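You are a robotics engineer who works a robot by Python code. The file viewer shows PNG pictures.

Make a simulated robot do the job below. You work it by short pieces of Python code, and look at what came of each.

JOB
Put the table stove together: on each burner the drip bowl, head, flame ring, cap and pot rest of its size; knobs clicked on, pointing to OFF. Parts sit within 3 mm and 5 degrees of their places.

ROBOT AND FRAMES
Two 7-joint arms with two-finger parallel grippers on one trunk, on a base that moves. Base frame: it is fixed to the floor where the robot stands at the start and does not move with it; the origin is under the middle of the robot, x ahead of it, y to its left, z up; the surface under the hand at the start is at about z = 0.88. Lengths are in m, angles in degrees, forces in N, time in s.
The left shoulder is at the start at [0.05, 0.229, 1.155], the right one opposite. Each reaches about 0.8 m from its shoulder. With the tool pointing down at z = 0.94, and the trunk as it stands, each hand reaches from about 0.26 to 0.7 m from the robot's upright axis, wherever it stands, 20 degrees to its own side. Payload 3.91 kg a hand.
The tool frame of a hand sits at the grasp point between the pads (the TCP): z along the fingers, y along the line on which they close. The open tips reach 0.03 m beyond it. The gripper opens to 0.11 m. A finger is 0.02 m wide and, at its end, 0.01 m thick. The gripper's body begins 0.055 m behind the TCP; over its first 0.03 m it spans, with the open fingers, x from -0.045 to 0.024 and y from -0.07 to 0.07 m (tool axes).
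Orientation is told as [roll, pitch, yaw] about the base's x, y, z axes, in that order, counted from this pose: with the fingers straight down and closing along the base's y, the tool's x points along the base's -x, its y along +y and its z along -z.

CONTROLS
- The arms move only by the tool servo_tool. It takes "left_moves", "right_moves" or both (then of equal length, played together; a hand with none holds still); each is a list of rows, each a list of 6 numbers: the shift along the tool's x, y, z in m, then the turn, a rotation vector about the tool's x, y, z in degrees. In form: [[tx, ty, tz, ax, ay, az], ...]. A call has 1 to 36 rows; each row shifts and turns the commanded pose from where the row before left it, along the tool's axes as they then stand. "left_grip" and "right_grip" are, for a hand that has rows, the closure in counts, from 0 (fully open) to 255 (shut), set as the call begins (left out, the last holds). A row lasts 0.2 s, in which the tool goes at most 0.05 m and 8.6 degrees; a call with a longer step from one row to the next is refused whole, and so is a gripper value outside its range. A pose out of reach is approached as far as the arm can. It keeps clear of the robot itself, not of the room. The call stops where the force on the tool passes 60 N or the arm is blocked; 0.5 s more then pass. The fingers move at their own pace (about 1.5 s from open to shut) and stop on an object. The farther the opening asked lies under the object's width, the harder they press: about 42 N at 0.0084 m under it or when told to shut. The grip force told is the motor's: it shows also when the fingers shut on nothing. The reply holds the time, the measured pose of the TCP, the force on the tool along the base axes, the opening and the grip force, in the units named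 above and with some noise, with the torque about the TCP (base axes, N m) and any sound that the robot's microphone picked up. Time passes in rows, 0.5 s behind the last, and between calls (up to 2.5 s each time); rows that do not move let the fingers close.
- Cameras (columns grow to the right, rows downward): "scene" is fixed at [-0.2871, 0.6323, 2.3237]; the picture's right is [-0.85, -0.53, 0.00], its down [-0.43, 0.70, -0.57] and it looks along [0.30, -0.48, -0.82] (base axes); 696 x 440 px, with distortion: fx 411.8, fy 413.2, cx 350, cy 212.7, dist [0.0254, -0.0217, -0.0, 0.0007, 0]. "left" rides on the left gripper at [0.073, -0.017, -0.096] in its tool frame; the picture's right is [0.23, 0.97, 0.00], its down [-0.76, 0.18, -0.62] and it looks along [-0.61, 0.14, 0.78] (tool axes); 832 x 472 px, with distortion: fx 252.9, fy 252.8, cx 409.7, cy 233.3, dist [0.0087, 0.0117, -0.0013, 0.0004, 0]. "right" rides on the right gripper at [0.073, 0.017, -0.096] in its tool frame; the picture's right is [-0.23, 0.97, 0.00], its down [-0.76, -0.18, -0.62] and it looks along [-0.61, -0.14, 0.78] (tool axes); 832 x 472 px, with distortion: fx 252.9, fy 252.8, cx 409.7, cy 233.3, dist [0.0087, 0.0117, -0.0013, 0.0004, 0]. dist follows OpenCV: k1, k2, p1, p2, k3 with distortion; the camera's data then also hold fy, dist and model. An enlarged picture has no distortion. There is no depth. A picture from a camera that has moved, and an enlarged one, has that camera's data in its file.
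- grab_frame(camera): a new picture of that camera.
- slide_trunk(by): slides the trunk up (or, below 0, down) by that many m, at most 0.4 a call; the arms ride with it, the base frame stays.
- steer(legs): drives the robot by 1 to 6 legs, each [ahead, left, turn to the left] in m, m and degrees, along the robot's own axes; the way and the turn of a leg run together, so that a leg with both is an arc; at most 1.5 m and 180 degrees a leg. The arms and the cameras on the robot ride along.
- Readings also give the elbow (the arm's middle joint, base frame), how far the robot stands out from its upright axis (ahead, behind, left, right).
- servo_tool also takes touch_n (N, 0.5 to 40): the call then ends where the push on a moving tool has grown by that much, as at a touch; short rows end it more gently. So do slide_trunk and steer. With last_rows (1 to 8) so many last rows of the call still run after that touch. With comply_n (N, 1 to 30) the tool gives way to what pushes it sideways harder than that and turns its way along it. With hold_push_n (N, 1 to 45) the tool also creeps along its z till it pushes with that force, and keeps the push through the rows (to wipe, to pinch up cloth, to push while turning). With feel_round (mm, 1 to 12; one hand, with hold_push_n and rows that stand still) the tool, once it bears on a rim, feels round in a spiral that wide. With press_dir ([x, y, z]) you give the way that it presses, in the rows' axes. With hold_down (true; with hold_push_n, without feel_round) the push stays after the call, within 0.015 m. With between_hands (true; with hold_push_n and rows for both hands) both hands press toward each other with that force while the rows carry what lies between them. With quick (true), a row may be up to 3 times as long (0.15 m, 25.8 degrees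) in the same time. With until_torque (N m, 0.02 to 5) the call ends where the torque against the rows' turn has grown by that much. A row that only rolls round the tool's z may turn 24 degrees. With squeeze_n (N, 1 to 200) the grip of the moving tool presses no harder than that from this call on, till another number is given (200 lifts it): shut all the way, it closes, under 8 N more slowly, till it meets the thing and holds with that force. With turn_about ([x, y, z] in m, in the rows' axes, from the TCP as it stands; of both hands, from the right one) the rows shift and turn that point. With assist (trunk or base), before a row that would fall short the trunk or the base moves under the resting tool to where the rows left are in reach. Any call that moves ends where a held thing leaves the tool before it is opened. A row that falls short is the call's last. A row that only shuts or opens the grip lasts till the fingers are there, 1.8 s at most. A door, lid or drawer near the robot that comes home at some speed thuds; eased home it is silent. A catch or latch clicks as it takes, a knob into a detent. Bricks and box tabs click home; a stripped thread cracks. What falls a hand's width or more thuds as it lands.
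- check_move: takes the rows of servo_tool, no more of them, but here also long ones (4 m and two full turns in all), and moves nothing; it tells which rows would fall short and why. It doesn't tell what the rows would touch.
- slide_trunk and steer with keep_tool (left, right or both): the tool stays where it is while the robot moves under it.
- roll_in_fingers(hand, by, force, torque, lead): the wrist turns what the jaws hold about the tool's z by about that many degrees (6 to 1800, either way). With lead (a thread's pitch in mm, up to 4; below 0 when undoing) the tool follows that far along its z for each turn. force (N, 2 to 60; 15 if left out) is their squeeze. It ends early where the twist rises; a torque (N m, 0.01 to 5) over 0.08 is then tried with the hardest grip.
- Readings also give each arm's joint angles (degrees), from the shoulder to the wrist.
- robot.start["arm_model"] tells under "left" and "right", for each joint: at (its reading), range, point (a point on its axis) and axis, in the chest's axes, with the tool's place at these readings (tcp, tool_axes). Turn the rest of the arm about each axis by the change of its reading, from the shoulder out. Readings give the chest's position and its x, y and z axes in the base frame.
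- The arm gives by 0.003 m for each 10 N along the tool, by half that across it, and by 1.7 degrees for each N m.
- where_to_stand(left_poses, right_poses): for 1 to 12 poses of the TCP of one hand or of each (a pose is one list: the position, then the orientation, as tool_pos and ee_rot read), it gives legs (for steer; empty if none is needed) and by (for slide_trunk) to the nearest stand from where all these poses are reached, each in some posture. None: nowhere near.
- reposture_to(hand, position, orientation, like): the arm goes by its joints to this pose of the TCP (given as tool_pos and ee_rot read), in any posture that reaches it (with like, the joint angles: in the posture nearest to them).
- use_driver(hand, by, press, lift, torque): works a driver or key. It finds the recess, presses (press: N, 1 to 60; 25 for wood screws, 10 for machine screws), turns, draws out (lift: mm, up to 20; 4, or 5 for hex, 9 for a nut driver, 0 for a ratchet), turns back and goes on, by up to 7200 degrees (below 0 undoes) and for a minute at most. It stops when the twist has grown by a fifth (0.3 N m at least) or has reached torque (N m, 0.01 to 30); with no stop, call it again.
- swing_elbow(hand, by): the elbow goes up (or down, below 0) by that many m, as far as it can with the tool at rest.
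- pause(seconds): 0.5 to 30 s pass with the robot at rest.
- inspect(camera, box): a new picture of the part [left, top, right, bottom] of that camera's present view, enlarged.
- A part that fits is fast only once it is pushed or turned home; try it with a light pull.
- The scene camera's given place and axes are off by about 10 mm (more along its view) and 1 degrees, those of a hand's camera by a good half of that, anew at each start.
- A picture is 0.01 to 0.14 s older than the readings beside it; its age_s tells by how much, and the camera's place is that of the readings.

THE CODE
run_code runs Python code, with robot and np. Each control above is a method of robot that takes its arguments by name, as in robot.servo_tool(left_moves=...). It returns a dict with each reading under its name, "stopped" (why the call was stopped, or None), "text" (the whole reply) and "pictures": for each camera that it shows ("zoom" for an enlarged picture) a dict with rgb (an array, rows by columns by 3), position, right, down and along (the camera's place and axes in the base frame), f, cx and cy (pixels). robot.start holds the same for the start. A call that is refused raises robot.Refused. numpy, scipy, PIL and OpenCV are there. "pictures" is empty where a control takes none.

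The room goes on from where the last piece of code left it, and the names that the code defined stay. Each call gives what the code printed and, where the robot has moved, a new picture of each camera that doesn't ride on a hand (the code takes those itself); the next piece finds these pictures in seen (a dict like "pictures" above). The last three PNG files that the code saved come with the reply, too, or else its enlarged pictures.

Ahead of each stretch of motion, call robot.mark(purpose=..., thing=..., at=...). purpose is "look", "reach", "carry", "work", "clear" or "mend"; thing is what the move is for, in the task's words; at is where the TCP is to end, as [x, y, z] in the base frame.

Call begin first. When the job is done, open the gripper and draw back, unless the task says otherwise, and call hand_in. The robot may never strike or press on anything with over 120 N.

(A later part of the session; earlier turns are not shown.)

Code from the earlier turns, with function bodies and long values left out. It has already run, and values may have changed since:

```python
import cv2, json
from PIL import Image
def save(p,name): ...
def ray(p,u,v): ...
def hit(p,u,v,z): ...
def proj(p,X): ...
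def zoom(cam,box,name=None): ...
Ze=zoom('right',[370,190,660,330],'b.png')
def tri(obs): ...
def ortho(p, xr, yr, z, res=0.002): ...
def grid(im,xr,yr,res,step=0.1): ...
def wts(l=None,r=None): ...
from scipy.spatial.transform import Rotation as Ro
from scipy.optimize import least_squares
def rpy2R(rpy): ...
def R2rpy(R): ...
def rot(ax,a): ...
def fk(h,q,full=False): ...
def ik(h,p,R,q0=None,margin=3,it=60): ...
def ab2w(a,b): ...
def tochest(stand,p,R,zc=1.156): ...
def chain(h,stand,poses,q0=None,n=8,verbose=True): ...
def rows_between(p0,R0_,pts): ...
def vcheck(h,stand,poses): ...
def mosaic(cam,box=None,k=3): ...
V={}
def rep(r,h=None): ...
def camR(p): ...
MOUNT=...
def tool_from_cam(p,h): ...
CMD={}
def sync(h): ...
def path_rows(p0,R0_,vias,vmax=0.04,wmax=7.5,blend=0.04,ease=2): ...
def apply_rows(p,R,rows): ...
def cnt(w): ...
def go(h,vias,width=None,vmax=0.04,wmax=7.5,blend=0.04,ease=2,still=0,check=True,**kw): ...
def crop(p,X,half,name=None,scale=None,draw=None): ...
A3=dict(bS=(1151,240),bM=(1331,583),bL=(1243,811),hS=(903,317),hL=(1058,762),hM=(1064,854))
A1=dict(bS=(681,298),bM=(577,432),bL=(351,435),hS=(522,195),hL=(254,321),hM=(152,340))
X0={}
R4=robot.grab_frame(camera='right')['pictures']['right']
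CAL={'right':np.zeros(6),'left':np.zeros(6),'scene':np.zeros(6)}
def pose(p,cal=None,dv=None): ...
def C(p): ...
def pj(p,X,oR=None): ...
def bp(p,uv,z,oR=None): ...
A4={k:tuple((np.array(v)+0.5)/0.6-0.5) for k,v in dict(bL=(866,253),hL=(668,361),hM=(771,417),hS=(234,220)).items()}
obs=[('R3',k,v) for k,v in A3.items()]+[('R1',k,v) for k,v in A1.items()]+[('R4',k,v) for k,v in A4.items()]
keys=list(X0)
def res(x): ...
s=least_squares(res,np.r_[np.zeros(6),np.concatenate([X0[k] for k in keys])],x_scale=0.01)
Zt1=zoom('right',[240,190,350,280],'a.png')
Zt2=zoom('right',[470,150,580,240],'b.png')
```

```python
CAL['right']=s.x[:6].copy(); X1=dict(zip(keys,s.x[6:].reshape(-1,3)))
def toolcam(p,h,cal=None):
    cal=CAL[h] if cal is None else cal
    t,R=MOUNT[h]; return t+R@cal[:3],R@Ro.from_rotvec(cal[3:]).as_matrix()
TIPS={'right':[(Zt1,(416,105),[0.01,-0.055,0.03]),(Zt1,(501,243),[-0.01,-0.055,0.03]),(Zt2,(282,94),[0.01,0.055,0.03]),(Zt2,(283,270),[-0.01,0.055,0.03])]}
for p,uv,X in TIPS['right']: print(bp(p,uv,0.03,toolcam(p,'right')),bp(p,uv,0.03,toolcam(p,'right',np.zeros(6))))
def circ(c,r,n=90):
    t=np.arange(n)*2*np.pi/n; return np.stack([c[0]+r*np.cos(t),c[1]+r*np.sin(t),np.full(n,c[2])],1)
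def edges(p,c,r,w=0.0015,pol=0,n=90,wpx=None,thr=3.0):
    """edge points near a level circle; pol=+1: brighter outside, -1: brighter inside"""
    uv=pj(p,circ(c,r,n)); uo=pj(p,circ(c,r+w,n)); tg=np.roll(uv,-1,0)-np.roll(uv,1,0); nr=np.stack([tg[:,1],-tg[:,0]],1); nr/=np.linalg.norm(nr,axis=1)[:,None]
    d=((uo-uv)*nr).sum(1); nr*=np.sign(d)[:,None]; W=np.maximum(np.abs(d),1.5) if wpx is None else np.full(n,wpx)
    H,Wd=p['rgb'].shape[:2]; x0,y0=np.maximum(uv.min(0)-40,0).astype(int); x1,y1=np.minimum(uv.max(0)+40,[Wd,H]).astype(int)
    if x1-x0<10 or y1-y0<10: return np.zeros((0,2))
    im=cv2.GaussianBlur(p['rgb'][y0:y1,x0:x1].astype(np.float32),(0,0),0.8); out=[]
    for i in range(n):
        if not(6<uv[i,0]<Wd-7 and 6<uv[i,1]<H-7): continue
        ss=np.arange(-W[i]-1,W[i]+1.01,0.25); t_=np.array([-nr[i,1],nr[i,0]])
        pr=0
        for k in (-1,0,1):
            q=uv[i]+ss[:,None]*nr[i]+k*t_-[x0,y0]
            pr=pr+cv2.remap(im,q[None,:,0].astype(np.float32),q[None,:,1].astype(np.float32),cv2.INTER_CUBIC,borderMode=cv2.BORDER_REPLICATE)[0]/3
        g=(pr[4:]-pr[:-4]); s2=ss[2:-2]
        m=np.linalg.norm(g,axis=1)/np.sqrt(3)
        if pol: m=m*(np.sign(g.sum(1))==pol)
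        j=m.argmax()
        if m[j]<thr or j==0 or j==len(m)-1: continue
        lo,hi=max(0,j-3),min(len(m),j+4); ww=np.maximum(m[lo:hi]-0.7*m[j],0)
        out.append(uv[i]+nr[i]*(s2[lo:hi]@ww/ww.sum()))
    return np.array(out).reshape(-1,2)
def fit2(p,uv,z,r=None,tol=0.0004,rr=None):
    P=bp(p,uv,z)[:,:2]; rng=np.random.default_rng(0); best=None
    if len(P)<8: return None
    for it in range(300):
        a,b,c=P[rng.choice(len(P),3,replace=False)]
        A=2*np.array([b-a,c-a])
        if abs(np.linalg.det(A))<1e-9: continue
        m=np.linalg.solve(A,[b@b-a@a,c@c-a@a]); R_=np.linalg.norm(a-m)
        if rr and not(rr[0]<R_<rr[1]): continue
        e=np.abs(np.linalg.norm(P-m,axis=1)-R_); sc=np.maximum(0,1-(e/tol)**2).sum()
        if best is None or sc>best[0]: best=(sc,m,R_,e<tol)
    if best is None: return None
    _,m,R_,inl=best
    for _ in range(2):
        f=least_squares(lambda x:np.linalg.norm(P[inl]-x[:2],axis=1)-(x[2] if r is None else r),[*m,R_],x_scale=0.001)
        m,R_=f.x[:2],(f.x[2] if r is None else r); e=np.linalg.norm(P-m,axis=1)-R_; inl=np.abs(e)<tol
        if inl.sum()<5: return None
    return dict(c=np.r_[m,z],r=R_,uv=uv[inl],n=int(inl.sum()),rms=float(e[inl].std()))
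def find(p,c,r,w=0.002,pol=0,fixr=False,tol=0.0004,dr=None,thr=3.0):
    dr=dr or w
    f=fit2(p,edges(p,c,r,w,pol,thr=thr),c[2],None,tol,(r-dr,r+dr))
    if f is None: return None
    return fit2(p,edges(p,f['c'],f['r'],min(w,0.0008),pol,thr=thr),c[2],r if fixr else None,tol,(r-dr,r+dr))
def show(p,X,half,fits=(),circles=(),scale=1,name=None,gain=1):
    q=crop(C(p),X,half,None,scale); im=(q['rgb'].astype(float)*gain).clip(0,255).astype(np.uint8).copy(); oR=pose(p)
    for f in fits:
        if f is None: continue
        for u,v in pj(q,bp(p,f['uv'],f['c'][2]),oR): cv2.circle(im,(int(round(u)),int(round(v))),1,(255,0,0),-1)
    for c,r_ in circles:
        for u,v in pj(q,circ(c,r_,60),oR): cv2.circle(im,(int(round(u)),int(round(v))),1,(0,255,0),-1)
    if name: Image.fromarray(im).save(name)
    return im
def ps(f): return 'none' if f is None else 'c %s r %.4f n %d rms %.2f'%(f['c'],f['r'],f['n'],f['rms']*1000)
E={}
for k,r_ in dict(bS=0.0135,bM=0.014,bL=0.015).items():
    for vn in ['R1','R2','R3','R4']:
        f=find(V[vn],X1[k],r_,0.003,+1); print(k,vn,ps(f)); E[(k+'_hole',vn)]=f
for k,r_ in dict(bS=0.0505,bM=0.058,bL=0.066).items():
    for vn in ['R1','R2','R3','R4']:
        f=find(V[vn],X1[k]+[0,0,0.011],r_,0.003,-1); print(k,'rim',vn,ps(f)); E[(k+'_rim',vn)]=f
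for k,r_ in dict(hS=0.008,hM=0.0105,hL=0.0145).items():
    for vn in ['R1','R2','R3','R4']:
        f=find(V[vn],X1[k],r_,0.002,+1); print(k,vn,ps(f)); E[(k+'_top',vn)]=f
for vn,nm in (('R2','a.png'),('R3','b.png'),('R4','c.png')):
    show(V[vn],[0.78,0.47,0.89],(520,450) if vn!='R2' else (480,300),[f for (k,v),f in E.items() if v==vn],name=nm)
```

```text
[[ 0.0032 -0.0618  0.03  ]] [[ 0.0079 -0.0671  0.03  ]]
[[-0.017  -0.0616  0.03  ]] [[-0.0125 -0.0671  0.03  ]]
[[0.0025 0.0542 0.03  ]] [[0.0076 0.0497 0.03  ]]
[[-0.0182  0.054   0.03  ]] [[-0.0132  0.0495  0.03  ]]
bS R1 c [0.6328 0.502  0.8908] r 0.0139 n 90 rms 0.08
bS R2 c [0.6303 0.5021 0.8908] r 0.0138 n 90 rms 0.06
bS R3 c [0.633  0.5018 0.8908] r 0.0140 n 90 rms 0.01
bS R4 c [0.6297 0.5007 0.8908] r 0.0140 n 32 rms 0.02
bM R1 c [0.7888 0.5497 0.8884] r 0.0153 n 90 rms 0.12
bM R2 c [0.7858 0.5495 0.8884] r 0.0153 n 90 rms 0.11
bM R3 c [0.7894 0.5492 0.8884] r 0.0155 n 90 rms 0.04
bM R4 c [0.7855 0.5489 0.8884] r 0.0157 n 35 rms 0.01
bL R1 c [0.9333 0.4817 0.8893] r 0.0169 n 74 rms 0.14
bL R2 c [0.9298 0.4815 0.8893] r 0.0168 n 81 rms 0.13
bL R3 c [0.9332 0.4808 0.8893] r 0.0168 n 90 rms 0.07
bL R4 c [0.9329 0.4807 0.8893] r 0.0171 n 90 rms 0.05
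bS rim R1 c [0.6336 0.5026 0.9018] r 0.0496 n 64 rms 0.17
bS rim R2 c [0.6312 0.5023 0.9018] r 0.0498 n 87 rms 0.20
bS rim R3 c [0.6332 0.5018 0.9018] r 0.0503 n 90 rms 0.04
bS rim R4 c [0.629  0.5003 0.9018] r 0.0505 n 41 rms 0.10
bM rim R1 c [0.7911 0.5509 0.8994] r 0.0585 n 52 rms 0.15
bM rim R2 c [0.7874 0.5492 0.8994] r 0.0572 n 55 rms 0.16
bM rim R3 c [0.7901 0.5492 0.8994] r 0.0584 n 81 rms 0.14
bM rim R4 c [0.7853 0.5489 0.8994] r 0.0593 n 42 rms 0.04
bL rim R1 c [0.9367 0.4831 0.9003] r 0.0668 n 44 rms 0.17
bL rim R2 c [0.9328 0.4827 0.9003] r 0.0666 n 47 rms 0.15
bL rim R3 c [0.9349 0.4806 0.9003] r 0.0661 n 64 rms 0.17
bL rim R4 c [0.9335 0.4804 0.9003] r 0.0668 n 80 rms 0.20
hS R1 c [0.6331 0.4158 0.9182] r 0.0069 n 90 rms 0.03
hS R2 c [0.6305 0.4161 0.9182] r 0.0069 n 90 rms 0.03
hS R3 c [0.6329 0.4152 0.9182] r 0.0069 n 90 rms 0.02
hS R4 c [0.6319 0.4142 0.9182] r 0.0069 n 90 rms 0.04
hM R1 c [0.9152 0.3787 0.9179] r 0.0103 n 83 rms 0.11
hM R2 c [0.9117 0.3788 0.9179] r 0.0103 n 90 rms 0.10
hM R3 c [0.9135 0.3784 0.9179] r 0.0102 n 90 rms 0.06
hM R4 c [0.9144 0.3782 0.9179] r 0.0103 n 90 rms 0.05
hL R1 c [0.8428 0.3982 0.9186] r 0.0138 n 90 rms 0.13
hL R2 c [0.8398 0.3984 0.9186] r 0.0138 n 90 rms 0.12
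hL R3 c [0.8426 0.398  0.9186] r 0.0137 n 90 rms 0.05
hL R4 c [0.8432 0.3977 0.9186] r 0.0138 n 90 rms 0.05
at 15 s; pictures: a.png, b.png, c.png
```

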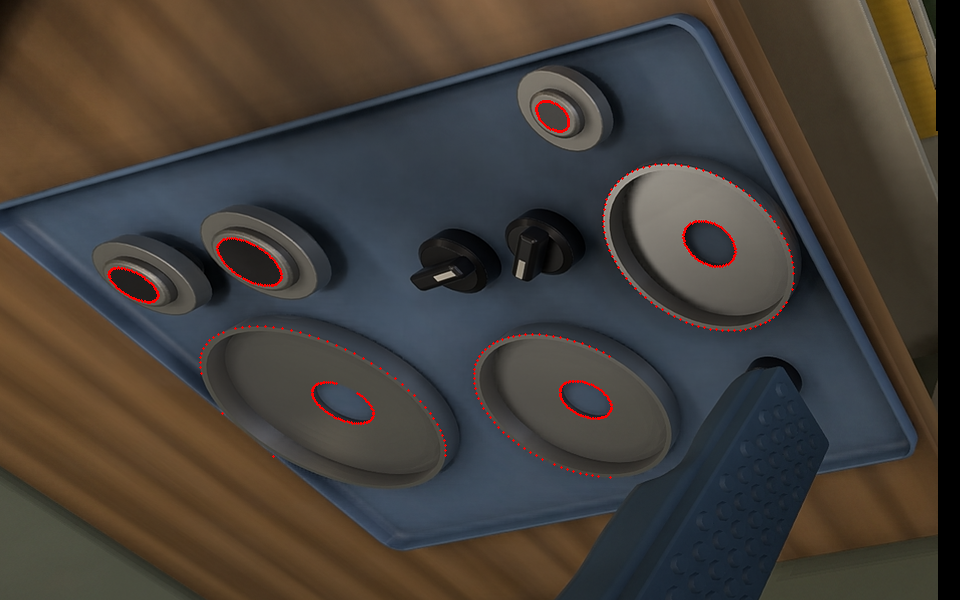

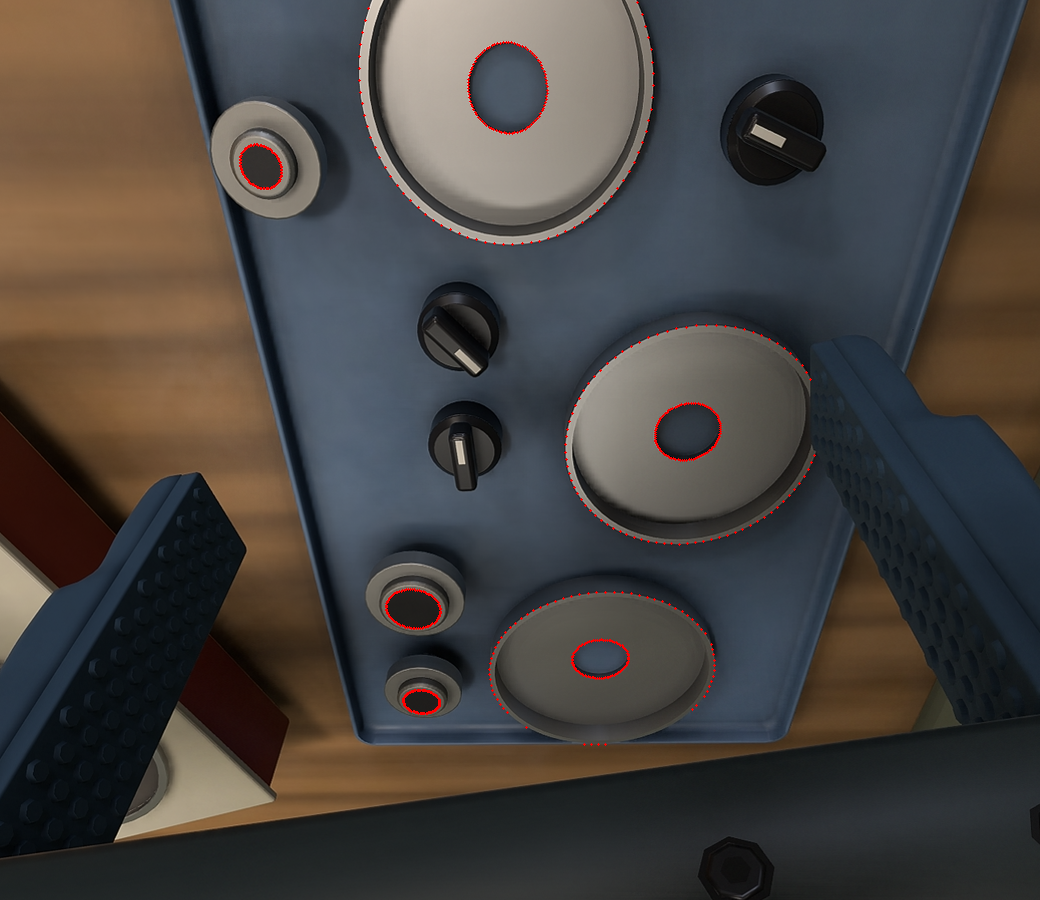

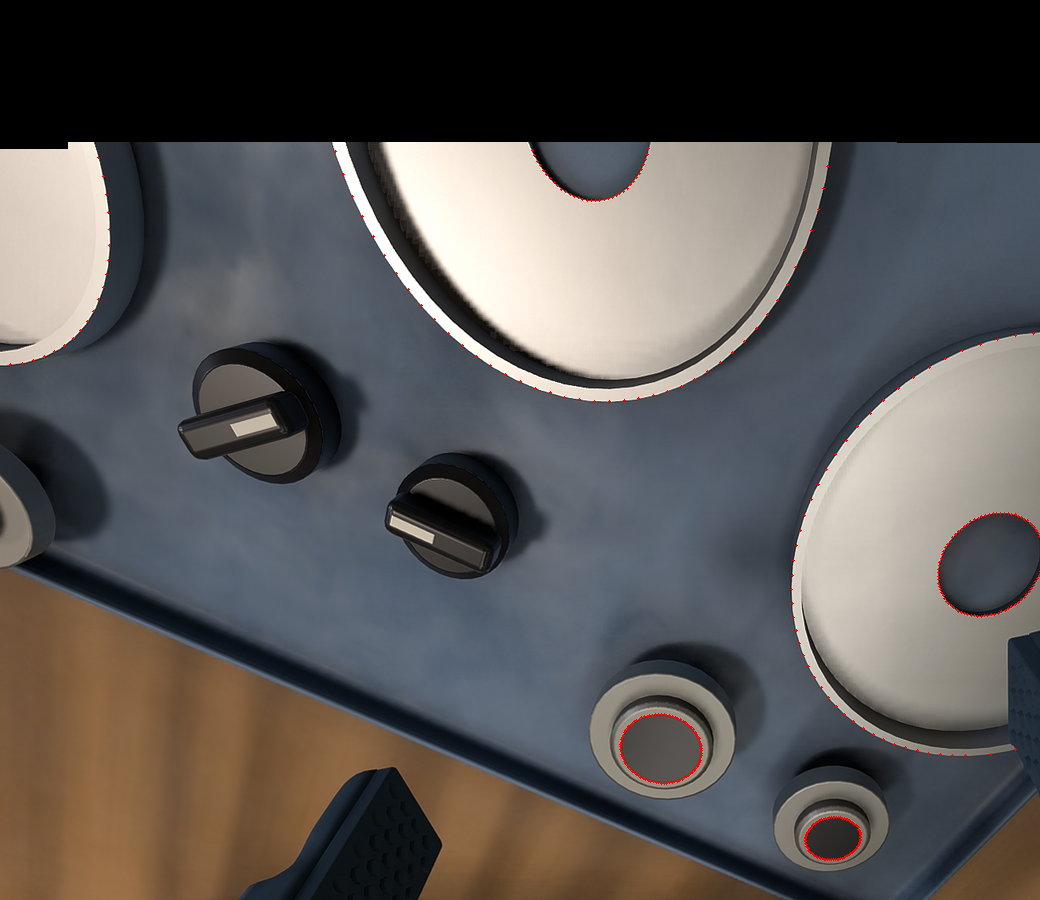

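```python
OBJ={}   # name -> [x,y,z,r]
for (k,vn),f in E.items():
    if f is not None and (k not in OBJ or vn=='R3'): OBJ[k]=np.r_[f['c'],f['r']]
PTS={}; PO=[]  # point features, observations (name, view, uv)
def BA(views,objs,samez=(),samexy=(),cams=('right',),tips=True,pts=(),fixobj=(),sig=0.5,verbose=True,nsub=24):
    objs=list(objs); pts=list(pts); views=list(views)
    ob=[(k,vn,f['uv'][np.linspace(0,len(f['uv'])-1,min(nsub,len(f['uv']))).astype(int)]) for (k,vn),f in E.items() if f is not None and k in objs and vn in views]
    po=[o for o in PO if o[0] in pts and o[1] in views]
    nc,nv,no=len(cams),len(views),len(objs)
    x0=np.r_[np.concatenate([np.r_[CAL[c],TIPP[c]] for c in cams]),np.concatenate([V[v].get('dv',np.zeros(6)) for v in views]),np.concatenate([OBJ[k] for k in objs]),np.concatenate([PTS[k] for k in pts]) if pts else []]
    def un(x):
        a=x[:9*nc].reshape(-1,9); b=x[9*nc:9*nc+6*nv].reshape(-1,6); c=x[9*nc+6*nv:9*nc+6*nv+4*no].reshape(-1,4); d=x[9*nc+6*nv+4*no:].reshape(-1,3)
        return dict(zip(cams,a)),dict(zip(views,b)),dict(zip(objs,c)),dict(zip(pts,d))
    def res(x,parts=False):
        cal,dv,O,Pt=un(x); e=[]
        oR={v:pose(V[v],cal[V[v]['cam']][:6] if V[v]['cam'] in cal else None,dv[v]) for v in views}
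        for k,vn,uv in ob:
            p=V[vn]; o=O[k]; P=bp(p,uv,o[2],oR[vn]); d=P[:,:2]-o[:2]; n=np.linalg.norm(d,axis=1); u=d/n[:,None]
            Q=np.c_[o[:2]+u*o[3],np.full(len(u),o[2])]; q=pj(p,Q,oR[vn]); t=pj(p,Q+1e-4*np.c_[-u[:,1],u[:,0],np.zeros(len(u))],oR[vn])-q; t/=np.linalg.norm(t,axis=1)[:,None]
            e.append(((uv-q)[:,0]*t[:,1]-(uv-q)[:,1]*t[:,0])/sig)
        for k,vn,uv in po: e.append((pj(V[vn],Pt[k],oR[vn])[0]-uv)/0.7)
        if parts: return ob,po,e
        for v in views:
            if V[v]['cam']!='scene': e+= [dv[v][:3]/0.0007,dv[v][3:]/np.radians(0.1)]
            else: e+=[dv[v]/1e-5]
        for c in cams:
            e+=[cal[c][:3]/(0.005 if c!='scene' else 0.015),cal[c][3:6]/np.radians(0.6 if c!='scene' else 1.0)]
            tz,pad,hw=cal[c][6:]; e.append(np.array([(tz-0.03)/0.003,pad/0.0015,(hw-0.01)/0.0007]))
            if tips and c in TIPS:
                for p,uv,X in TIPS[c]:
                    e.append((pj(p,[np.sign(X[0])*hw,X[1]+np.sign(X[1])*pad,tz],toolcam(p,c,cal[c][:6]))[0]-uv)/(2.0*p['f']/1500))
        for g in samez:
            g=[k for k in g if k in O or k in Pt]; z=np.array([(O[k] if k in O else Pt[k])[2] for k in g]); e.append((z-z.mean())/0.0001)
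        for g in samexy:
            g=[k for k in g if k in O]; z=np.array([O[k][:2] for k in g]); e.append((z-z.mean(0)).ravel()/0.0001)
        for k in objs: e.append((O[k]-x0o[k])/(0.00005 if k in fixobj else 0.02))
        return np.concatenate(e)
    x0o={k:OBJ[k].copy() for k in objs}
    s=least_squares(res,x0,x_scale=0.001,loss='soft_l1',f_scale=2.0,max_nfev=30)
    cal,dv,O,Pt=un(s.x)
    cov=np.linalg.pinv(s.jac.T@s.jac); sd=np.sqrt(np.diag(cov))
    for i,c in enumerate(cams):
        CAL[c]=cal[c][:6].copy(); TIPP[c]=cal[c][6:].copy()
        print(c,'dt mm',(CAL[c][:3]*1000).round(2),'dr',np.degrees(CAL[c][3:]).round(3),'tip',TIPP[c],'sd',(sd[9*i:9*i+3]*1000).round(2),np.degrees(sd[9*i+3:9*i+6]).round(2),(sd[9*i+6:9*i+9]*1000).round(2))
    for v in views:
        V[v]['dv']=dv[v].copy()
        if verbose: print(' ',v,(dv[v][:3]*1000).round(1),np.degrees(dv[v][3:]).round(2))
    for k in objs:
        OBJ[k]=O[k].copy()
        if verbose: print(' ',k,O[k])
    for k in pts:
        PTS[k]=Pt[k].copy()
        if verbose: print(' ',k,Pt[k])
    ob_,po_,e=res(s.x,True); r_=[np.sqrt((x**2).mean()) for x in e]
    print('cost',round(s.cost,1),'worst',[(o[0],o[1],round(x,1)) for x,o in sorted(zip(r_,ob_+po_),key=lambda t:-t[0])[:5]])
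TIPP={c:np.array([0.03,0.0,0.01]) for c in CAL}
BA(['R1','R2','R3','R4'],[k for k in OBJ if not k.endswith('rim')],samez=[['bS_hole','bM_hole','bL_hole'],['hS_top','hM_top','hL_top']])
for p,uv,X in TIPS['right']: print(bp(p,uv,TIPP['right'][0],toolcam(p,'right')))
```

```text
right dt mm [ 5.98 -3.98  2.18] dr [-0.369  0.592 -0.045] tip [0.0282 0.0007 0.0099] sd [0.24 1.64 2.25] [0.07 0.09 0.08] [2.64 0.5  0.14]
  R1 [-0.9  0.1 -0.4] [ 0.05  0.06 -0.06]
  R2 [ 0.8 -0.1  0.4] [ 0.05 -0.04  0.02]
  R3 [ 0.6 -0.4  0.1] [0.04 0.18 0.13]
  R4 [-0.5  0.5 -0. ] [-0.09  0.04 -0.13]
  bS_hole [0.6307 0.5039 0.8881 0.014 ]
  bM_hole [0.7859 0.5522 0.888  0.0154]
  bL_hole [0.9321 0.4848 0.888  0.017 ]
  hS_top [0.6312 0.4172 0.9144 0.007 ]
  hM_top [0.9153 0.3809 0.9145 0.0104]
  hL_top [0.8435 0.4003 0.9145 0.014 ]
cost 15.2 worst [('bS_hole', 'R3', np.float64(0.2)), ('hS_top', 'R3', np.float64(0.2)), ('bL_hole', 'R2', np.float64(0.2)), ('bL_hole', 'R1', np.float64(0.2)), ('hL_top', 'R4', np.float64(0.2))]
[[ 0.0098 -0.0557  0.0282]]
[[-0.0097 -0.0556  0.0282]]
[[0.01   0.0556 0.0282]]
[[-0.0101  0.0557  0.0282]]
at 15 s; pictures: none, as the robot has not moved
```

```python
from scipy.ndimage import maximum_filter
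def gradim(p):
    if 'g' not in p:
        im=cv2.GaussianBlur(np.sqrt(p['rgb'].astype(np.float32))*16,(0,0),0.8)
        p['g']=(cv2.Sobel(im,cv2.CV_32F,1,0)/8,cv2.Sobel(im,cv2.CV_32F,0,1)/8)
    return p['g']
def profile(views,xy,rr,zz,step=0.0002,n=72,top=12,cap=8):
    rs=np.arange(*rr,step); zs=np.arange(*zz,step); t=np.arange(n)*2*np.pi/n; S=np.zeros((len(zs),len(rs)))
    for vn in views:
        p=V[vn]; gx,gy=gradim(p); oR=pose(p)
        for i,z in enumerate(zs):
            X=np.stack([xy[0]+rs[:,None]*np.cos(t),xy[1]+rs[:,None]*np.sin(t),np.full((len(rs),n),z)],-1)
            uv=pj(p,X.reshape(-1,3),oR).reshape(len(rs),n,2).astype(np.float32); tg=np.roll(uv,-1,1)-np.roll(uv,1,1); tg/=np.linalg.norm(tg,axis=2)[...,None]+1e-9
            a=cv2.remap(gx,uv[...,0],uv[...,1],cv2.INTER_LINEAR); b=cv2.remap(gy,uv[...,0],uv[...,1],cv2.INTER_LINEAR)
            m=np.sqrt(((a*tg[...,1:2]-b*tg[...,0:1])**2).mean(2)); S[i]+=np.minimum(m,cap).mean(1)/len(views)
    pk=np.argwhere((S==maximum_filter(S,7))); pk=sorted(pk,key=lambda ij:-S[tuple(ij)])[:top]
    print([(round(rs[j]*1000,1),round(zs[i]*1000,1),round(S[i,j],1)) for i,j in pk].__repr__().replace('np.float64',''))
    return S
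Ss=[]
for k in ['bS','bM','bL']:
    print(k); profile(['R1','R2','R3','R4'],OBJ[k+'_hole'][:2],(0.04,0.075),(0.88,0.91),top=6)
for k in ['hS','hM','hL']:
    print(k); profile(['R1','R2','R3','R4'],OBJ[k+'_top'][:2],(0.004,0.032),(0.88,0.92),top=8)
ims=[show(V[vn],OBJ[k+'_top'][:3]-[0,0,0.01],75,scale=2,gain=1.4) for k in ['hS','hL'] for vn in ['R1','R3','R4']]
Image.fromarray(np.vstack([np.hstack(ims[:3]),np.hstack(ims[3:])])).save('a.png')
```

```text
bS
[((50.2), (899.8), (6.9)), ((47.0), (900.0), (5.5)), ((50.6), (896.4), (4.6)), ((46.4), (888.6), (4.5)), ((47.6), (882.6), (4.3)), ((47.6), (896.2), (4.2))]
bM
[((58.0), (900.0), (5.7)), ((55.0), (900.0), (4.6)), ((54.4), (888.4), (3.9)), ((56.4), (897.6), (3.7)), ((56.6), (882.2), (3.6)), ((55.8), (884.6), (3.4))]
bL
[((66.2), (900.0), (6.2)), ((63.0), (900.0), (4.8)), ((62.8), (887.6), (4.1)), ((65.8), (883.6), (3.9)), ((64.2), (898.4), (3.6)), ((64.6), (885.2), (3.5))]
hS
[((7.0), (914.0), (8.0)), ((6.8), (914.2), (8.0)), ((7.0), (914.2), (8.0)), ((7.2), (914.2), (8.0)), ((6.8), (914.4), (8.0)), ((7.0), (914.4), (8.0)), ((7.2), (914.4), (8.0)), ((6.8), (914.6), (8.0))]
hM
[((10.4), (914.0), (8.0)), ((10.6), (914.0), (8.0)), ((10.2), (914.2), (8.0)), ((10.4), (914.2), (8.0)), ((10.6), (914.2), (8.0)), ((10.8), (914.2), (8.0)), ((10.0), (914.4), (8.0)), ((10.2), (914.4), (8.0))]
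hL
[((14.0), (913.8), (8.0)), ((13.8), (914.0), (8.0)), ((14.0), (914.0), (8.0)), ((14.2), (914.0), (8.0)), ((13.8), (914.2), (8.0)), ((14.0), (914.2), (8.0)), ((14.2), (914.2), (8.0)), ((13.6), (914.4), (8.0))]
at 15 s; pictures: a.png
```

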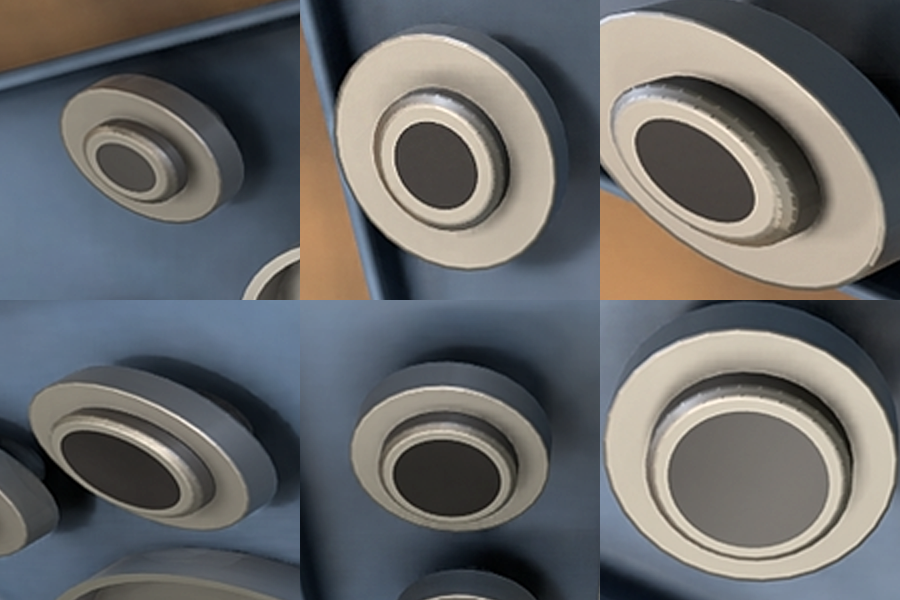

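```python
for k in ['hS','hM','hL']:
    print(k); profile(['R1','R2','R3','R4'],OBJ[k+'_top'][:2],(0.004,0.032),(0.88,0.92),top=9,cap=30)
FLc,e=tri([(C(V['R3']),513,568),(C({**Ze,'cam':'right'}),781,124)]); print(FLc,e)
print(tri([(C(V['R3']),598,519),(C({**Ze,'cam':'right'}),706,82)]))
print('stemM',tri([(C(V['R3']),168,851),(C({**Ze,'cam':'right'}),363,302)]))
zt=FLc[2]
for n,uv in dict(wM=(432,965),wR=(264,1014),BR=(325,1095),BL=(918,950),sL=(445,737),sM=(199,830)).items(): print(n,bp(V['R3'],uv,zt))
xr=(0.62,1.08);yr=(-0.3,0.34)
Image.fromarray(grid(ortho(C(V['R3']),xr,yr,zt,0.0007),xr,yr,0.0007)).save('a.png')
Image.fromarray(grid(ortho(C(V['S0']),xr,yr,zt,0.0007),xr,yr,0.0007)).save('b.png')
```

```text
hS
[((7.0), (914.4), (23.2)), ((18.6), (907.6), (16.3)), ((11.0), (912.8), (12.1)), ((11.2), (908.6), (11.9)), ((9.4), (913.6), (10.8)), ((10.2), (911.2), (10.5)), ((19.2), (898.4), (8.1)), ((8.6), (910.0), (8.0)), ((9.2), (916.8), (7.9))]
hM
[((10.4), (914.4), (25.7)), ((13.6), (912.0), (12.6)), ((22.0), (907.6), (12.6)), ((14.8), (908.6), (11.3)), ((4.0), (905.6), (9.3)), ((22.6), (898.4), (9.3)), ((4.0), (903.2), (7.3)), ((4.6), (902.4), (7.2)), ((6.0), (901.6), (7.0))]
hL
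[((14.0), (914.4), (25.1)), ((25.6), (907.6), (14.7)), ((17.2), (911.8), (12.9)), ((18.0), (908.2), (12.2)), ((18.0), (913.0), (12.1)), ((16.4), (914.0), (10.0)), ((16.8), (914.8), (9.9)), ((26.0), (898.2), (7.7)), ((4.6), (883.2), (7.1))]
[0.6731 0.2506 0.9483] [0.1, 0.1]
(array([0.6791, 0.2437, 0.8918]), [0.5, 0.5])
stemM (array([0.7594, 0.0007, 0.9658]), [0.6, 0.6])
wM [[0.8896 0.0031 0.9483]]
wR [[ 0.9125 -0.1452  0.9483]]
BR [[ 1.0152 -0.212   0.9483]]
BL [[0.9404 0.2878 0.9483]]
sL [[0.7388 0.1574 0.9483]]
sM [[ 0.7637 -0.0088  0.9483]]
at 15 s; pictures: a.png, b.png
```

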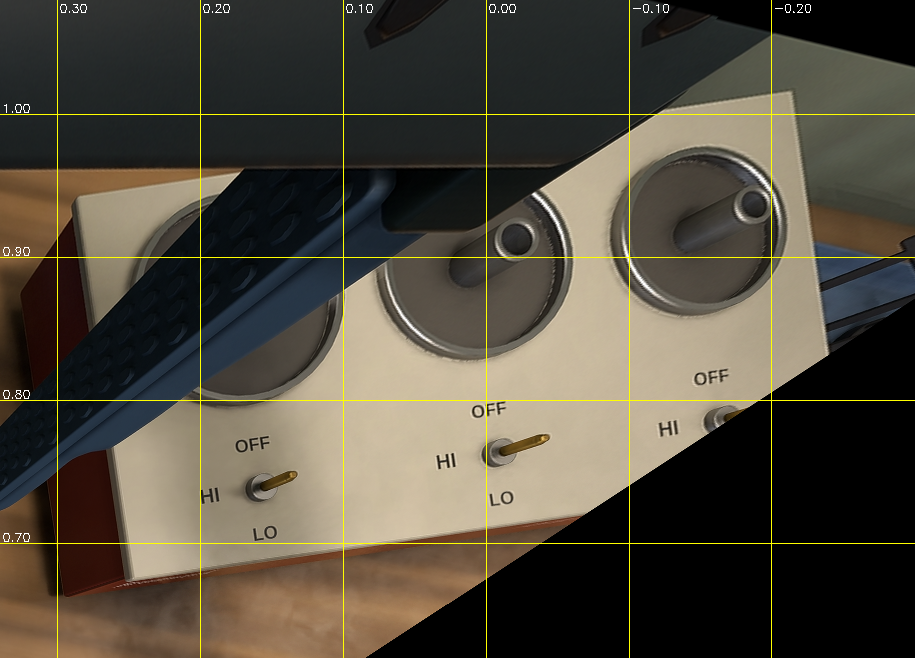

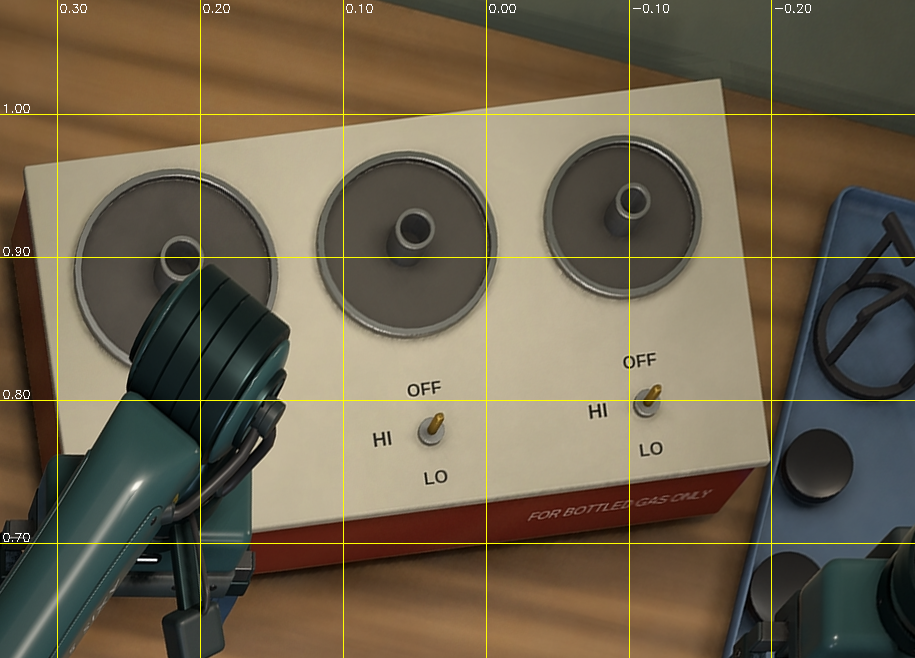

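```python
def tool_of(p):
    h=p['cam']; o,R=pose(p); t,Rm=toolcam(p,h); Rt=R@Rm.T; return o-Rt@t,Rt
def ydir(yaw): return np.array([-np.sin(np.radians(yaw)),np.cos(np.radians(yaw)),0])
def xdir(yaw): return np.array([np.cos(np.radians(yaw)),np.sin(np.radians(yaw)),0])
CMD['right']=tool_of(V['R4']); print(CMD['right'][0],R2rpy(CMD['right'][1]))
g=OBJ['bL_hole'][:3]-0.0641*ydir(-70); g[2]=0.9205; print(g)
robot.mark(purpose='reach',thing='large drip bowl',at=g.tolist())
r=go('right',[(g+[0,0,0.03],[0,0,-70])],width=0.024,vmax=0.025)
V['R5']=mosaic('right',[130,0,720,330],3); save(dict(rgb=cv2.resize(V['R5']['rgb'],None,fx=0.6,fy=0.6,interpolation=cv2.INTER_AREA)),'a.png')
Zt3=zoom('right',[335,160,473,238],'b.png')
```

```text
[0.8416 0.4701 1.0489] [ -0.0821  -0.1061 -59.7929]
[0.8719 0.4629 0.9205]
right pos [0.8715, 0.463, 0.9502] rot [-0.1, -0.1, -70.1] F [-0.5, 0.1, -0.2] T [0.0, -0.03, 0.0] w 0.0242 gf 0.0 q [103.1, 65.5, -116.8, 53.5, -76.7, 81.5, -46.6]
{'stopped': None, 'time_s': 16.5, "right joints allow a turn about the tool's z of": [220.0, -120.0], 'robot x, y, heading': [0.188, 0.1317, 77.6], 'chest position': [0.1857, 0.1279, 1.1575], 'stops so far': 1}
rows 7 cmd [0.8719 0.4629 0.9505] [  0.   0. -70.] cam-tcp [0.8709 0.4631 0.9513] [  0.07  -0.19 -70.25]
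at 17 s; pictures: scene, a.png, b.png
```

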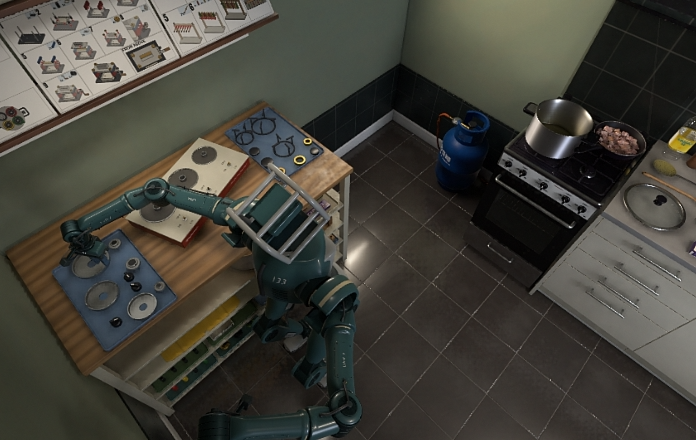

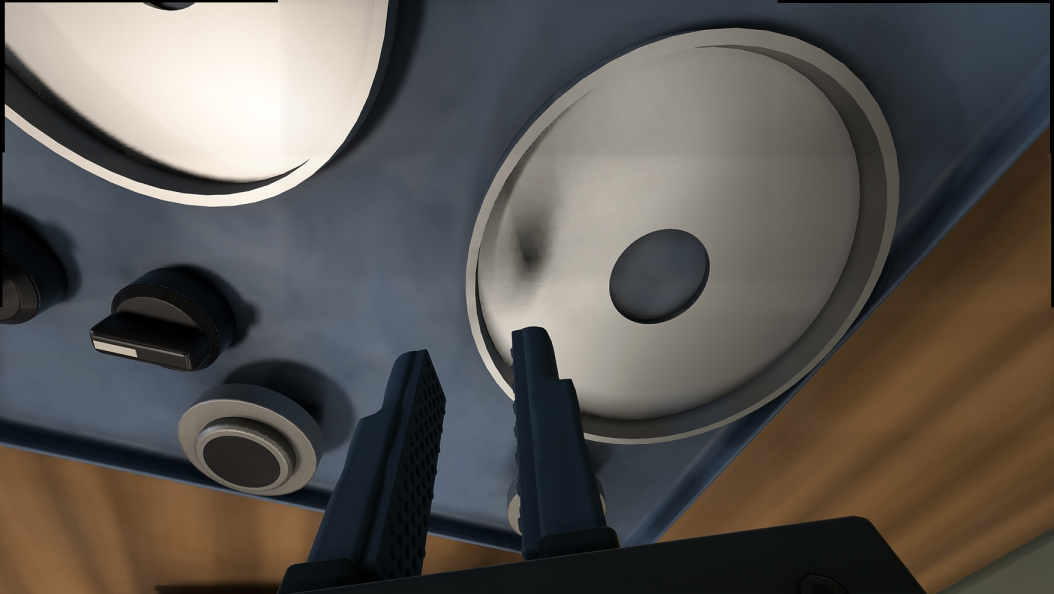

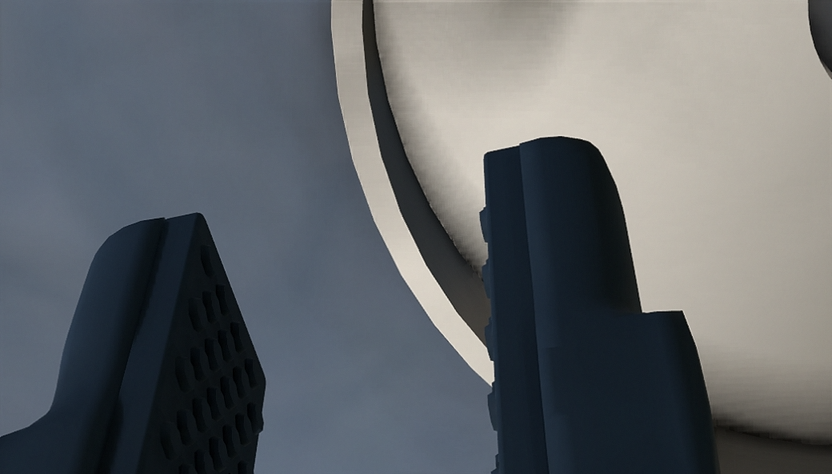

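```python
TIPS['right']+=[(Zt3,(202,211),[0.01,-0.0121,0.03]),(Zt3,(267,383),[-0.01,-0.0121,0.03]),(Zt3,(483,153),[0.01,0.0121,0.03])]
for p,uv,X in TIPS['right']: print(bp(p,uv,TIPP['right'][0],toolcam(p,'right')))
POL={}
for k,ro in dict(bS=0.05,bM=0.058,bL=0.066).items():
    OBJ[k+'_rim']=np.r_[OBJ[k+'_hole'][:2],0.900,ro]; POL[k+'_rim']=-1; POL[k+'_hole']=1
for k,ro in dict(hS=0.0186,hM=0.022,hL=0.0256).items():
    OBJ[k+'_disc']=np.r_[OBJ[k+'_top'][:2],0.9076,ro]; POL[k+'_disc']=-1; POL[k+'_top']=1
def detect(vn,objs,w=0.002,minn=25,maxd=0.003,quiet=False):
    for k in objs:
        o=OBJ[k]
        try: f=find(V[vn],o[:3],o[3],w,POL.get(k,0),dr=0.0007,tol=0.00025)
        except Exception as ex: f=None
        if f is not None and (f['n']<minn or np.linalg.norm(f['c']-o[:3])>maxd): f=None
        E[(k,vn)]=f
        if f is not None and not quiet: print(vn,k,'d mm',((f['c']-o[:3])[:2]*1000).round(1),'dr %.1f'%((f['r']-o[3])*1000),f['n'])
for vn in ['R1','R2','R3','R4']: detect(vn,[k for k in OBJ if k.endswith('rim')],w=0.001,quiet=True)
detect('R5',['bL_hole','bL_rim','bM_rim','hL_top'])
TR=[k for k in OBJ if not k.endswith('disc')]
SZ=[['bS_hole','bM_hole','bL_hole'],['hS_top','hM_top','hL_top'],['bS_rim','bM_rim','bL_rim']]
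SXY=[[k+'_hole',k+'_rim'] for k in ('bS','bM','bL')]
BA(['R1','R2','R3','R4','R5'],TR,samez=SZ,samexy=SXY)
for p,uv,X in TIPS['right']: print(bp(p,uv,TIPP['right'][0],toolcam(p,'right')))
print(tool_of(V['R5'])[0],R2rpy(tool_of(V['R5'])[1]))
```

```text
[[ 0.0098 -0.0557  0.0282]]
[[-0.0097 -0.0556  0.0282]]
[[0.01   0.0556 0.0282]]
[[-0.0101  0.0557  0.0282]]
[[ 0.01   -0.0128  0.0282]]
[[-0.0096 -0.0128  0.0282]]
[[0.01   0.0128 0.0282]]
R5 bL_hole d mm [-1.1 -0.8] dr 0.1 90
R5 bL_rim d mm [-1.  -0.8] dr 0.3 84
R5 bM_rim d mm [-1.2 -0.2] dr 0.2 32
right dt mm [ 6.03 -4.25  2.33] dr [-0.418  0.587 -0.049] tip [0.0285 0.0007 0.0099] sd [0.19 1.57 1.99] [0.06 0.07 0.06] [2.51 0.14 0.09]
  R1 [-0.9  0.2 -0.6] [ 0.05  0.08 -0.09]
  R2 [ 0.8 -0.1  0.4] [ 0.05 -0.01 -0.02]
  R3 [ 0.5 -0.7  0.4] [0.08 0.26 0.08]
  R4 [-1.   0.3  0. ] [-0.09  0.08 -0.17]
  R5 [ 0.4  0.3 -0.2] [-0.07  0.03  0.16]
  bS_hole [0.6303 0.5039 0.8883 0.0139]
  bM_hole [0.7853 0.5519 0.8883 0.0154]
  bL_hole [0.9313 0.4846 0.8883 0.017 ]
  bS_rim [0.6303 0.5039 0.9003 0.05  ]
  bM_rim [0.7853 0.5519 0.9003 0.058 ]
  bL_rim [0.9313 0.4846 0.9003 0.066 ]
  hS_top [0.6307 0.4172 0.9146 0.007 ]
  hM_top [0.9145 0.3808 0.9146 0.0104]
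  hL_top [0.8427 0.4002 0.9146 0.0139]
cost 29.3 worst [('bL_rim', 'R5', np.float64(0.4)), ('bM_rim', 'R5', np.float64(0.3)), ('bL_rim', 'R4', np.float64(0.3)), ('bL_rim', 'R3', np.float64(0.3)), ('bM_rim', 'R4', np.float64(0.2))]
[[ 0.0098 -0.0558  0.0285]]
[[-0.0098 -0.0557  0.0285]]
[[0.0099 0.0557 0.0285]]
[[-0.0101  0.0557  0.0285]]
[[ 0.0099 -0.0128  0.0285]]
[[-0.0097 -0.0128  0.0285]]
[[0.01   0.0128 0.0285]]
[0.8714 0.4633 0.9512] [  0.0166  -0.2406 -70.0904]
at 17 s; pictures: none, as the robot has not moved
```

```python
CMD['right']=tool_of(V['R5'])
def grip(h,width,**kw):
    r=robot.servo_tool(**{h+'_moves':[[0.]*6],h+'_grip':cnt(width)},**kw); rep(r,h)
    if r['stopped']: sync(h)
    return r
g=OBJ['bL_hole'][:3]-0.0641*ydir(-70); g[2]=0.9210
robot.mark(purpose='reach',thing='large drip bowl',at=g.tolist())
r=go('right',[(g,[0,0,-70])],vmax=0.015)
r=grip('right',0)
V['R6']=mosaic('right',[330,60,720,310],3); save(dict(rgb=cv2.resize(V['R6']['rgb'],None,fx=0.7,fy=0.7,interpolation=cv2.INTER_AREA)),'a.png')
detect('R6',['bL_hole','bL_rim'])
```

```text
right pos [0.8726, 0.4622, 0.9226] rot [-0.1, 0.4, -70.1] F [0.7, -0.1, 0.8] T [0.01, 0.02, 0.01] w 0.0242 gf 0.0 q [98.9, 65.6, -116.5, 53.3, -75.5, 77.5, -47.1]
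{'stopped': None, 'time_s': 18.0, "right joints allow a turn about the tool's z of": [220.0, -120.0], 'robot x, y, heading': [0.188, 0.1317, 77.6], 'chest position': [0.1855, 0.1279, 1.1575], 'stops so far': 1}
rows 5 cmd [0.871  0.4627 0.921 ] [  0.   0. -70.] cam-tcp [0.8713 0.4617 0.9213] [ -0.05   0.33 -70.11]
right pos [0.8726, 0.4623, 0.9226] rot [-0.1, 0.4, -70.1] F [-0.5, 0.1, -0.9] T [0.0, -0.02, 0.06] w 0.0018 gf 41.5 q [98.9, 65.5, -116.5, 53.3, -75.5, 77.5, -47.1]
{'stopped': None, 'time_s': 18.9, "right joints allow a turn about the tool's z of": [220.0, -120.0], 'robot x, y, heading': [0.188, 0.1317, 77.6], 'chest position': [0.1856, 0.1279, 1.1575], 'stops so far': 1}
R6 bL_hole d mm [-0.2 -1.4] dr 0.0 90
R6 bL_rim d mm [-0.2 -1.4] dr 0.0 60
at 19 s; pictures: scene, a.png
```

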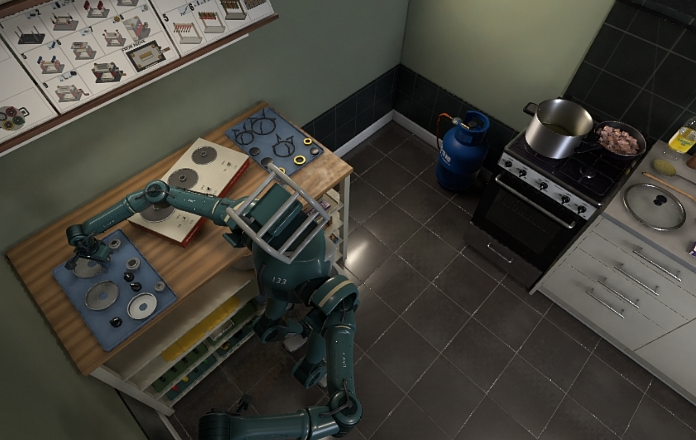

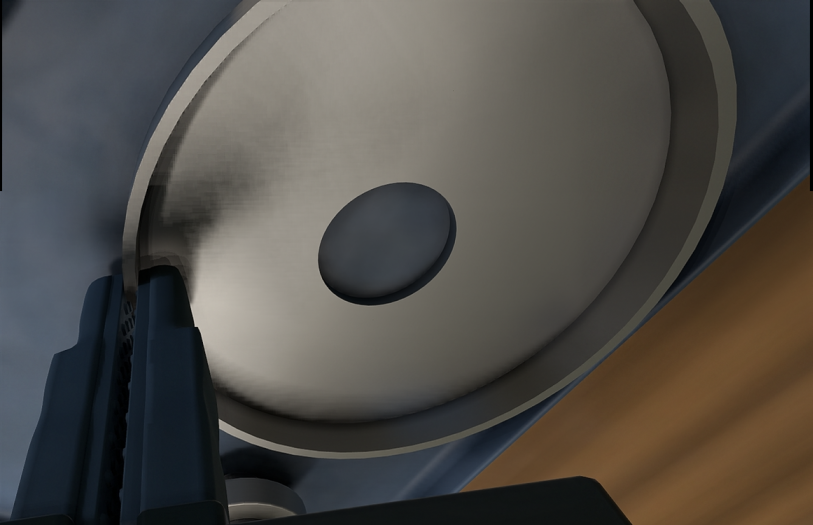

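```python
Rb=rpy2R([0,0,-70])
tgt=np.array([0.868,0.171,0])-0.0641*ydir(-70); tgt[2]=1.03
robot.mark(purpose='carry',thing='large drip bowl',at=[tgt[0],tgt[1],0.984])
p0=CMD['right'][0]
r=go('right',[(p0+[0,0,0.07],Rb),(p0+[-0.015,-0.07,0.115],Rb),(tgt+[0.005,0.03,0.008],Rb),(tgt,Rb)],vmax=0.035)
V['R7']=mosaic('right',[0,0,760,340],3); save(dict(rgb=cv2.resize(V['R7']['rgb'],None,fx=0.6,fy=0.6,interpolation=cv2.INTER_AREA)),'a.png')
```

```text
right pos [0.8071, 0.1475, 1.0279] rot [-0.2, 0.4, -70.1] F [-0.8, -0.1, -0.9] T [-0.03, 0.04, 0.02] w 0.001 gf 41.8 q [101.3, 125.5, -82.1, 107.7, -90.7, 108.2, -50.8]
{'stopped': None, 'time_s': 22.1, "right joints allow a turn about the tool's z of": [220.0, -120.0], 'robot x, y, heading': [0.1879, 0.1317, 77.6], 'chest position': [0.1871, 0.1276, 1.154], 'stops so far': 1}
rows 14 cmd [0.8078 0.1491 1.03  ] [  0.   0. -70.] cam-tcp [0.8056 0.1477 1.0276] [ -0.12   0.43 -70.05]
at 22 s; pictures: scene, a.png
```

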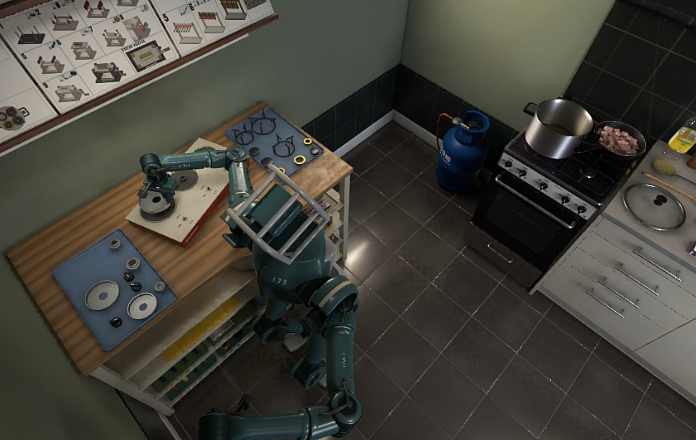

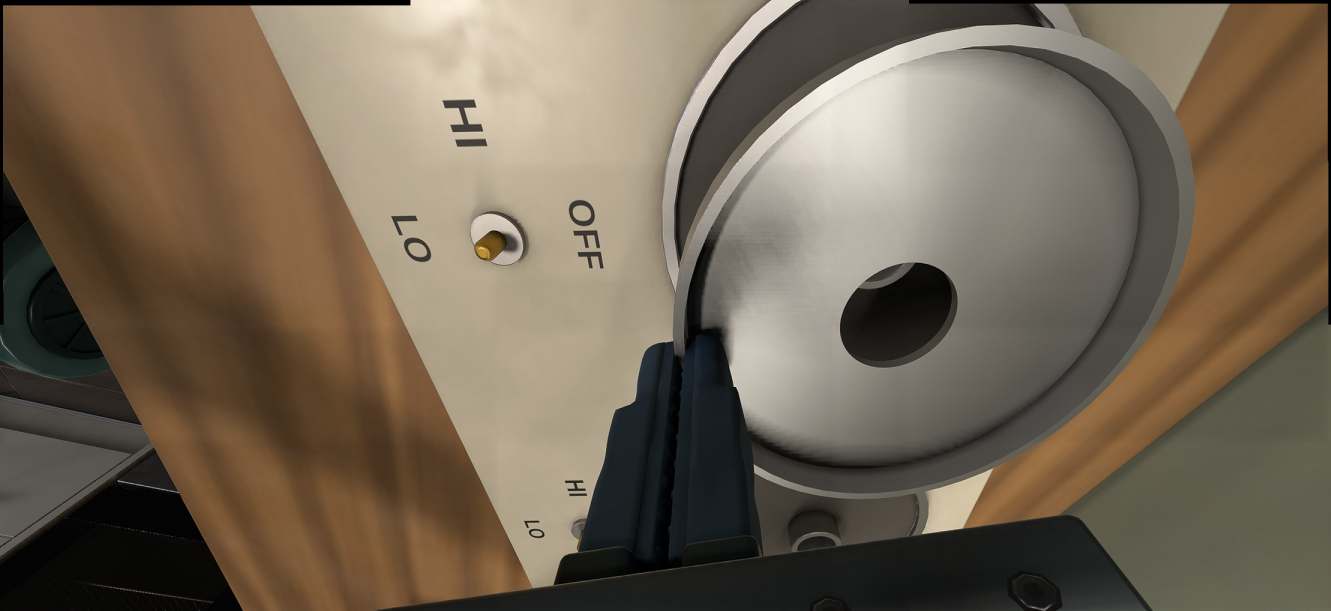

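```python
def vcam(p,c,Rp):
    o,R=pose(p); R2=Rp.T@R; q={k:p[k] for k in('rgb','f','cx','cy')}
    q.update(position=Rp.T@(o-c),right=R2[:,0],down=R2[:,1],along=R2[:,2],cam='none'); return q
CAL['none']=np.zeros(6)
def cres(p,uv,c,r,oR=None):
    P=bp(p,uv,c[2],oR); d=P[:,:2]-c[:2]; u=d/np.linalg.norm(d,axis=1)[:,None]
    Q=np.c_[c[:2]+u*r,np.full(len(u),c[2])]; q=pj(p,Q,oR); t=pj(p,Q+1e-4*np.c_[-u[:,1],u[:,0],np.zeros(len(u))],oR)-q; t/=np.linalg.norm(t,axis=1)[:,None]
    return (uv-q)[:,0]*t[:,1]-(uv-q)[:,1]*t[:,0]
def fitpart(p,c,circles,tilt=(0,0),ws=(0.003,0.0015,0.0006),tsig=5,zsig=0.01,name=None,half=300,scale=1,gain=1,thr=3):
    x=np.r_[c,np.radians(tilt)]; x0=x.copy()
    Rx=lambda x:Ro.from_rotvec([x[3],x[4],0]).as_matrix()
    for w in ws:
        q=vcam(p,x[:3],Rx(x)); ed=[]
        for r_,dz,pol in circles:
            uv=edges(q,np.array([0,0,dz]),r_,w,pol,thr=thr)
            if w>0.001 and len(uv)>10:
                f=fit2(q,uv,dz,None,0.0005,(r_*0.95-0.0005,r_*1.05+0.0005)); uv=f['uv'] if f else uv[:0]
            ed.append(uv)
        def res(x):
            q=vcam(p,x[:3],Rx(x)); oR=pose(q)
            return np.concatenate([cres(q,uv,np.array([0,0,dz]),r_,oR)/0.5 for uv,(r_,dz,_) in zip(ed,circles) if len(uv)]+[(x[3:]-x0[3:])/np.radians(tsig)*3,[(x[2]-x0[2])/zsig*3]])
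        s=least_squares(res,x,x_scale=0.001,loss='cauchy',f_scale=2.0); x=s.x
    q=vcam(p,x[:3],Rx(x)); es=[cres(q,uv,np.array([0,0,dz]),r_) if len(uv) else np.zeros(0) for uv,(r_,dz,_) in zip(ed,circles)]
    print('part c',x[:3],'tilt',np.degrees(x[3:]).round(2),'inl',[(int((np.abs(e)<1).sum()),len(e),round(float(np.median(e)),2) if len(e) else None) for e in es])
    if name: show(q,[0,0,0],half,circles=[([0,0,dz],r_) for r_,dz,_ in circles],scale=scale,name=name,gain=gain)
    return x[:3],Rx(x)
BOWL={k:[(ro,0.012,-1),(ro-0.003,0.012,0),(rh,0,1)] for k,(ro,rh) in dict(S=(0.05,0.014),M=(0.058,0.0155),L=(0.066,0.017)).items()}
tp,tR=tool_of(V['R7'])
c,Rp=fitpart(V['R7'],tp+tR@[0,0.0641,0.033],BOWL['L'],name='a.png',half=(560,450))
print('in tool',tR.T@(c-tp),'axis in tool',tR.T@Rp[:,2])
Zst=zoom('right',[222,100,360,178],'b.png'); V['stemL_1']={**Zst,'cam':'right'}
xr=(0.68,0.96);yr=(0.0,0.27)
Image.fromarray(grid(ortho(C(V['R7']),xr,yr,0.9483,0.0004),xr,yr,0.0004,0.05)).save('c.png')
```

```text
part c [0.8653 0.1691 0.9939] tilt [-0.02  0.81] inl [(48, 65, -0.05), (78, 80, -0.0), (90, 90, 0.14)]
in tool [-0.0005  0.0635  0.0335] axis in tool [ 0.0031  0.0113 -0.9999]
at 22 s; pictures: a.png, b.png, c.png
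```

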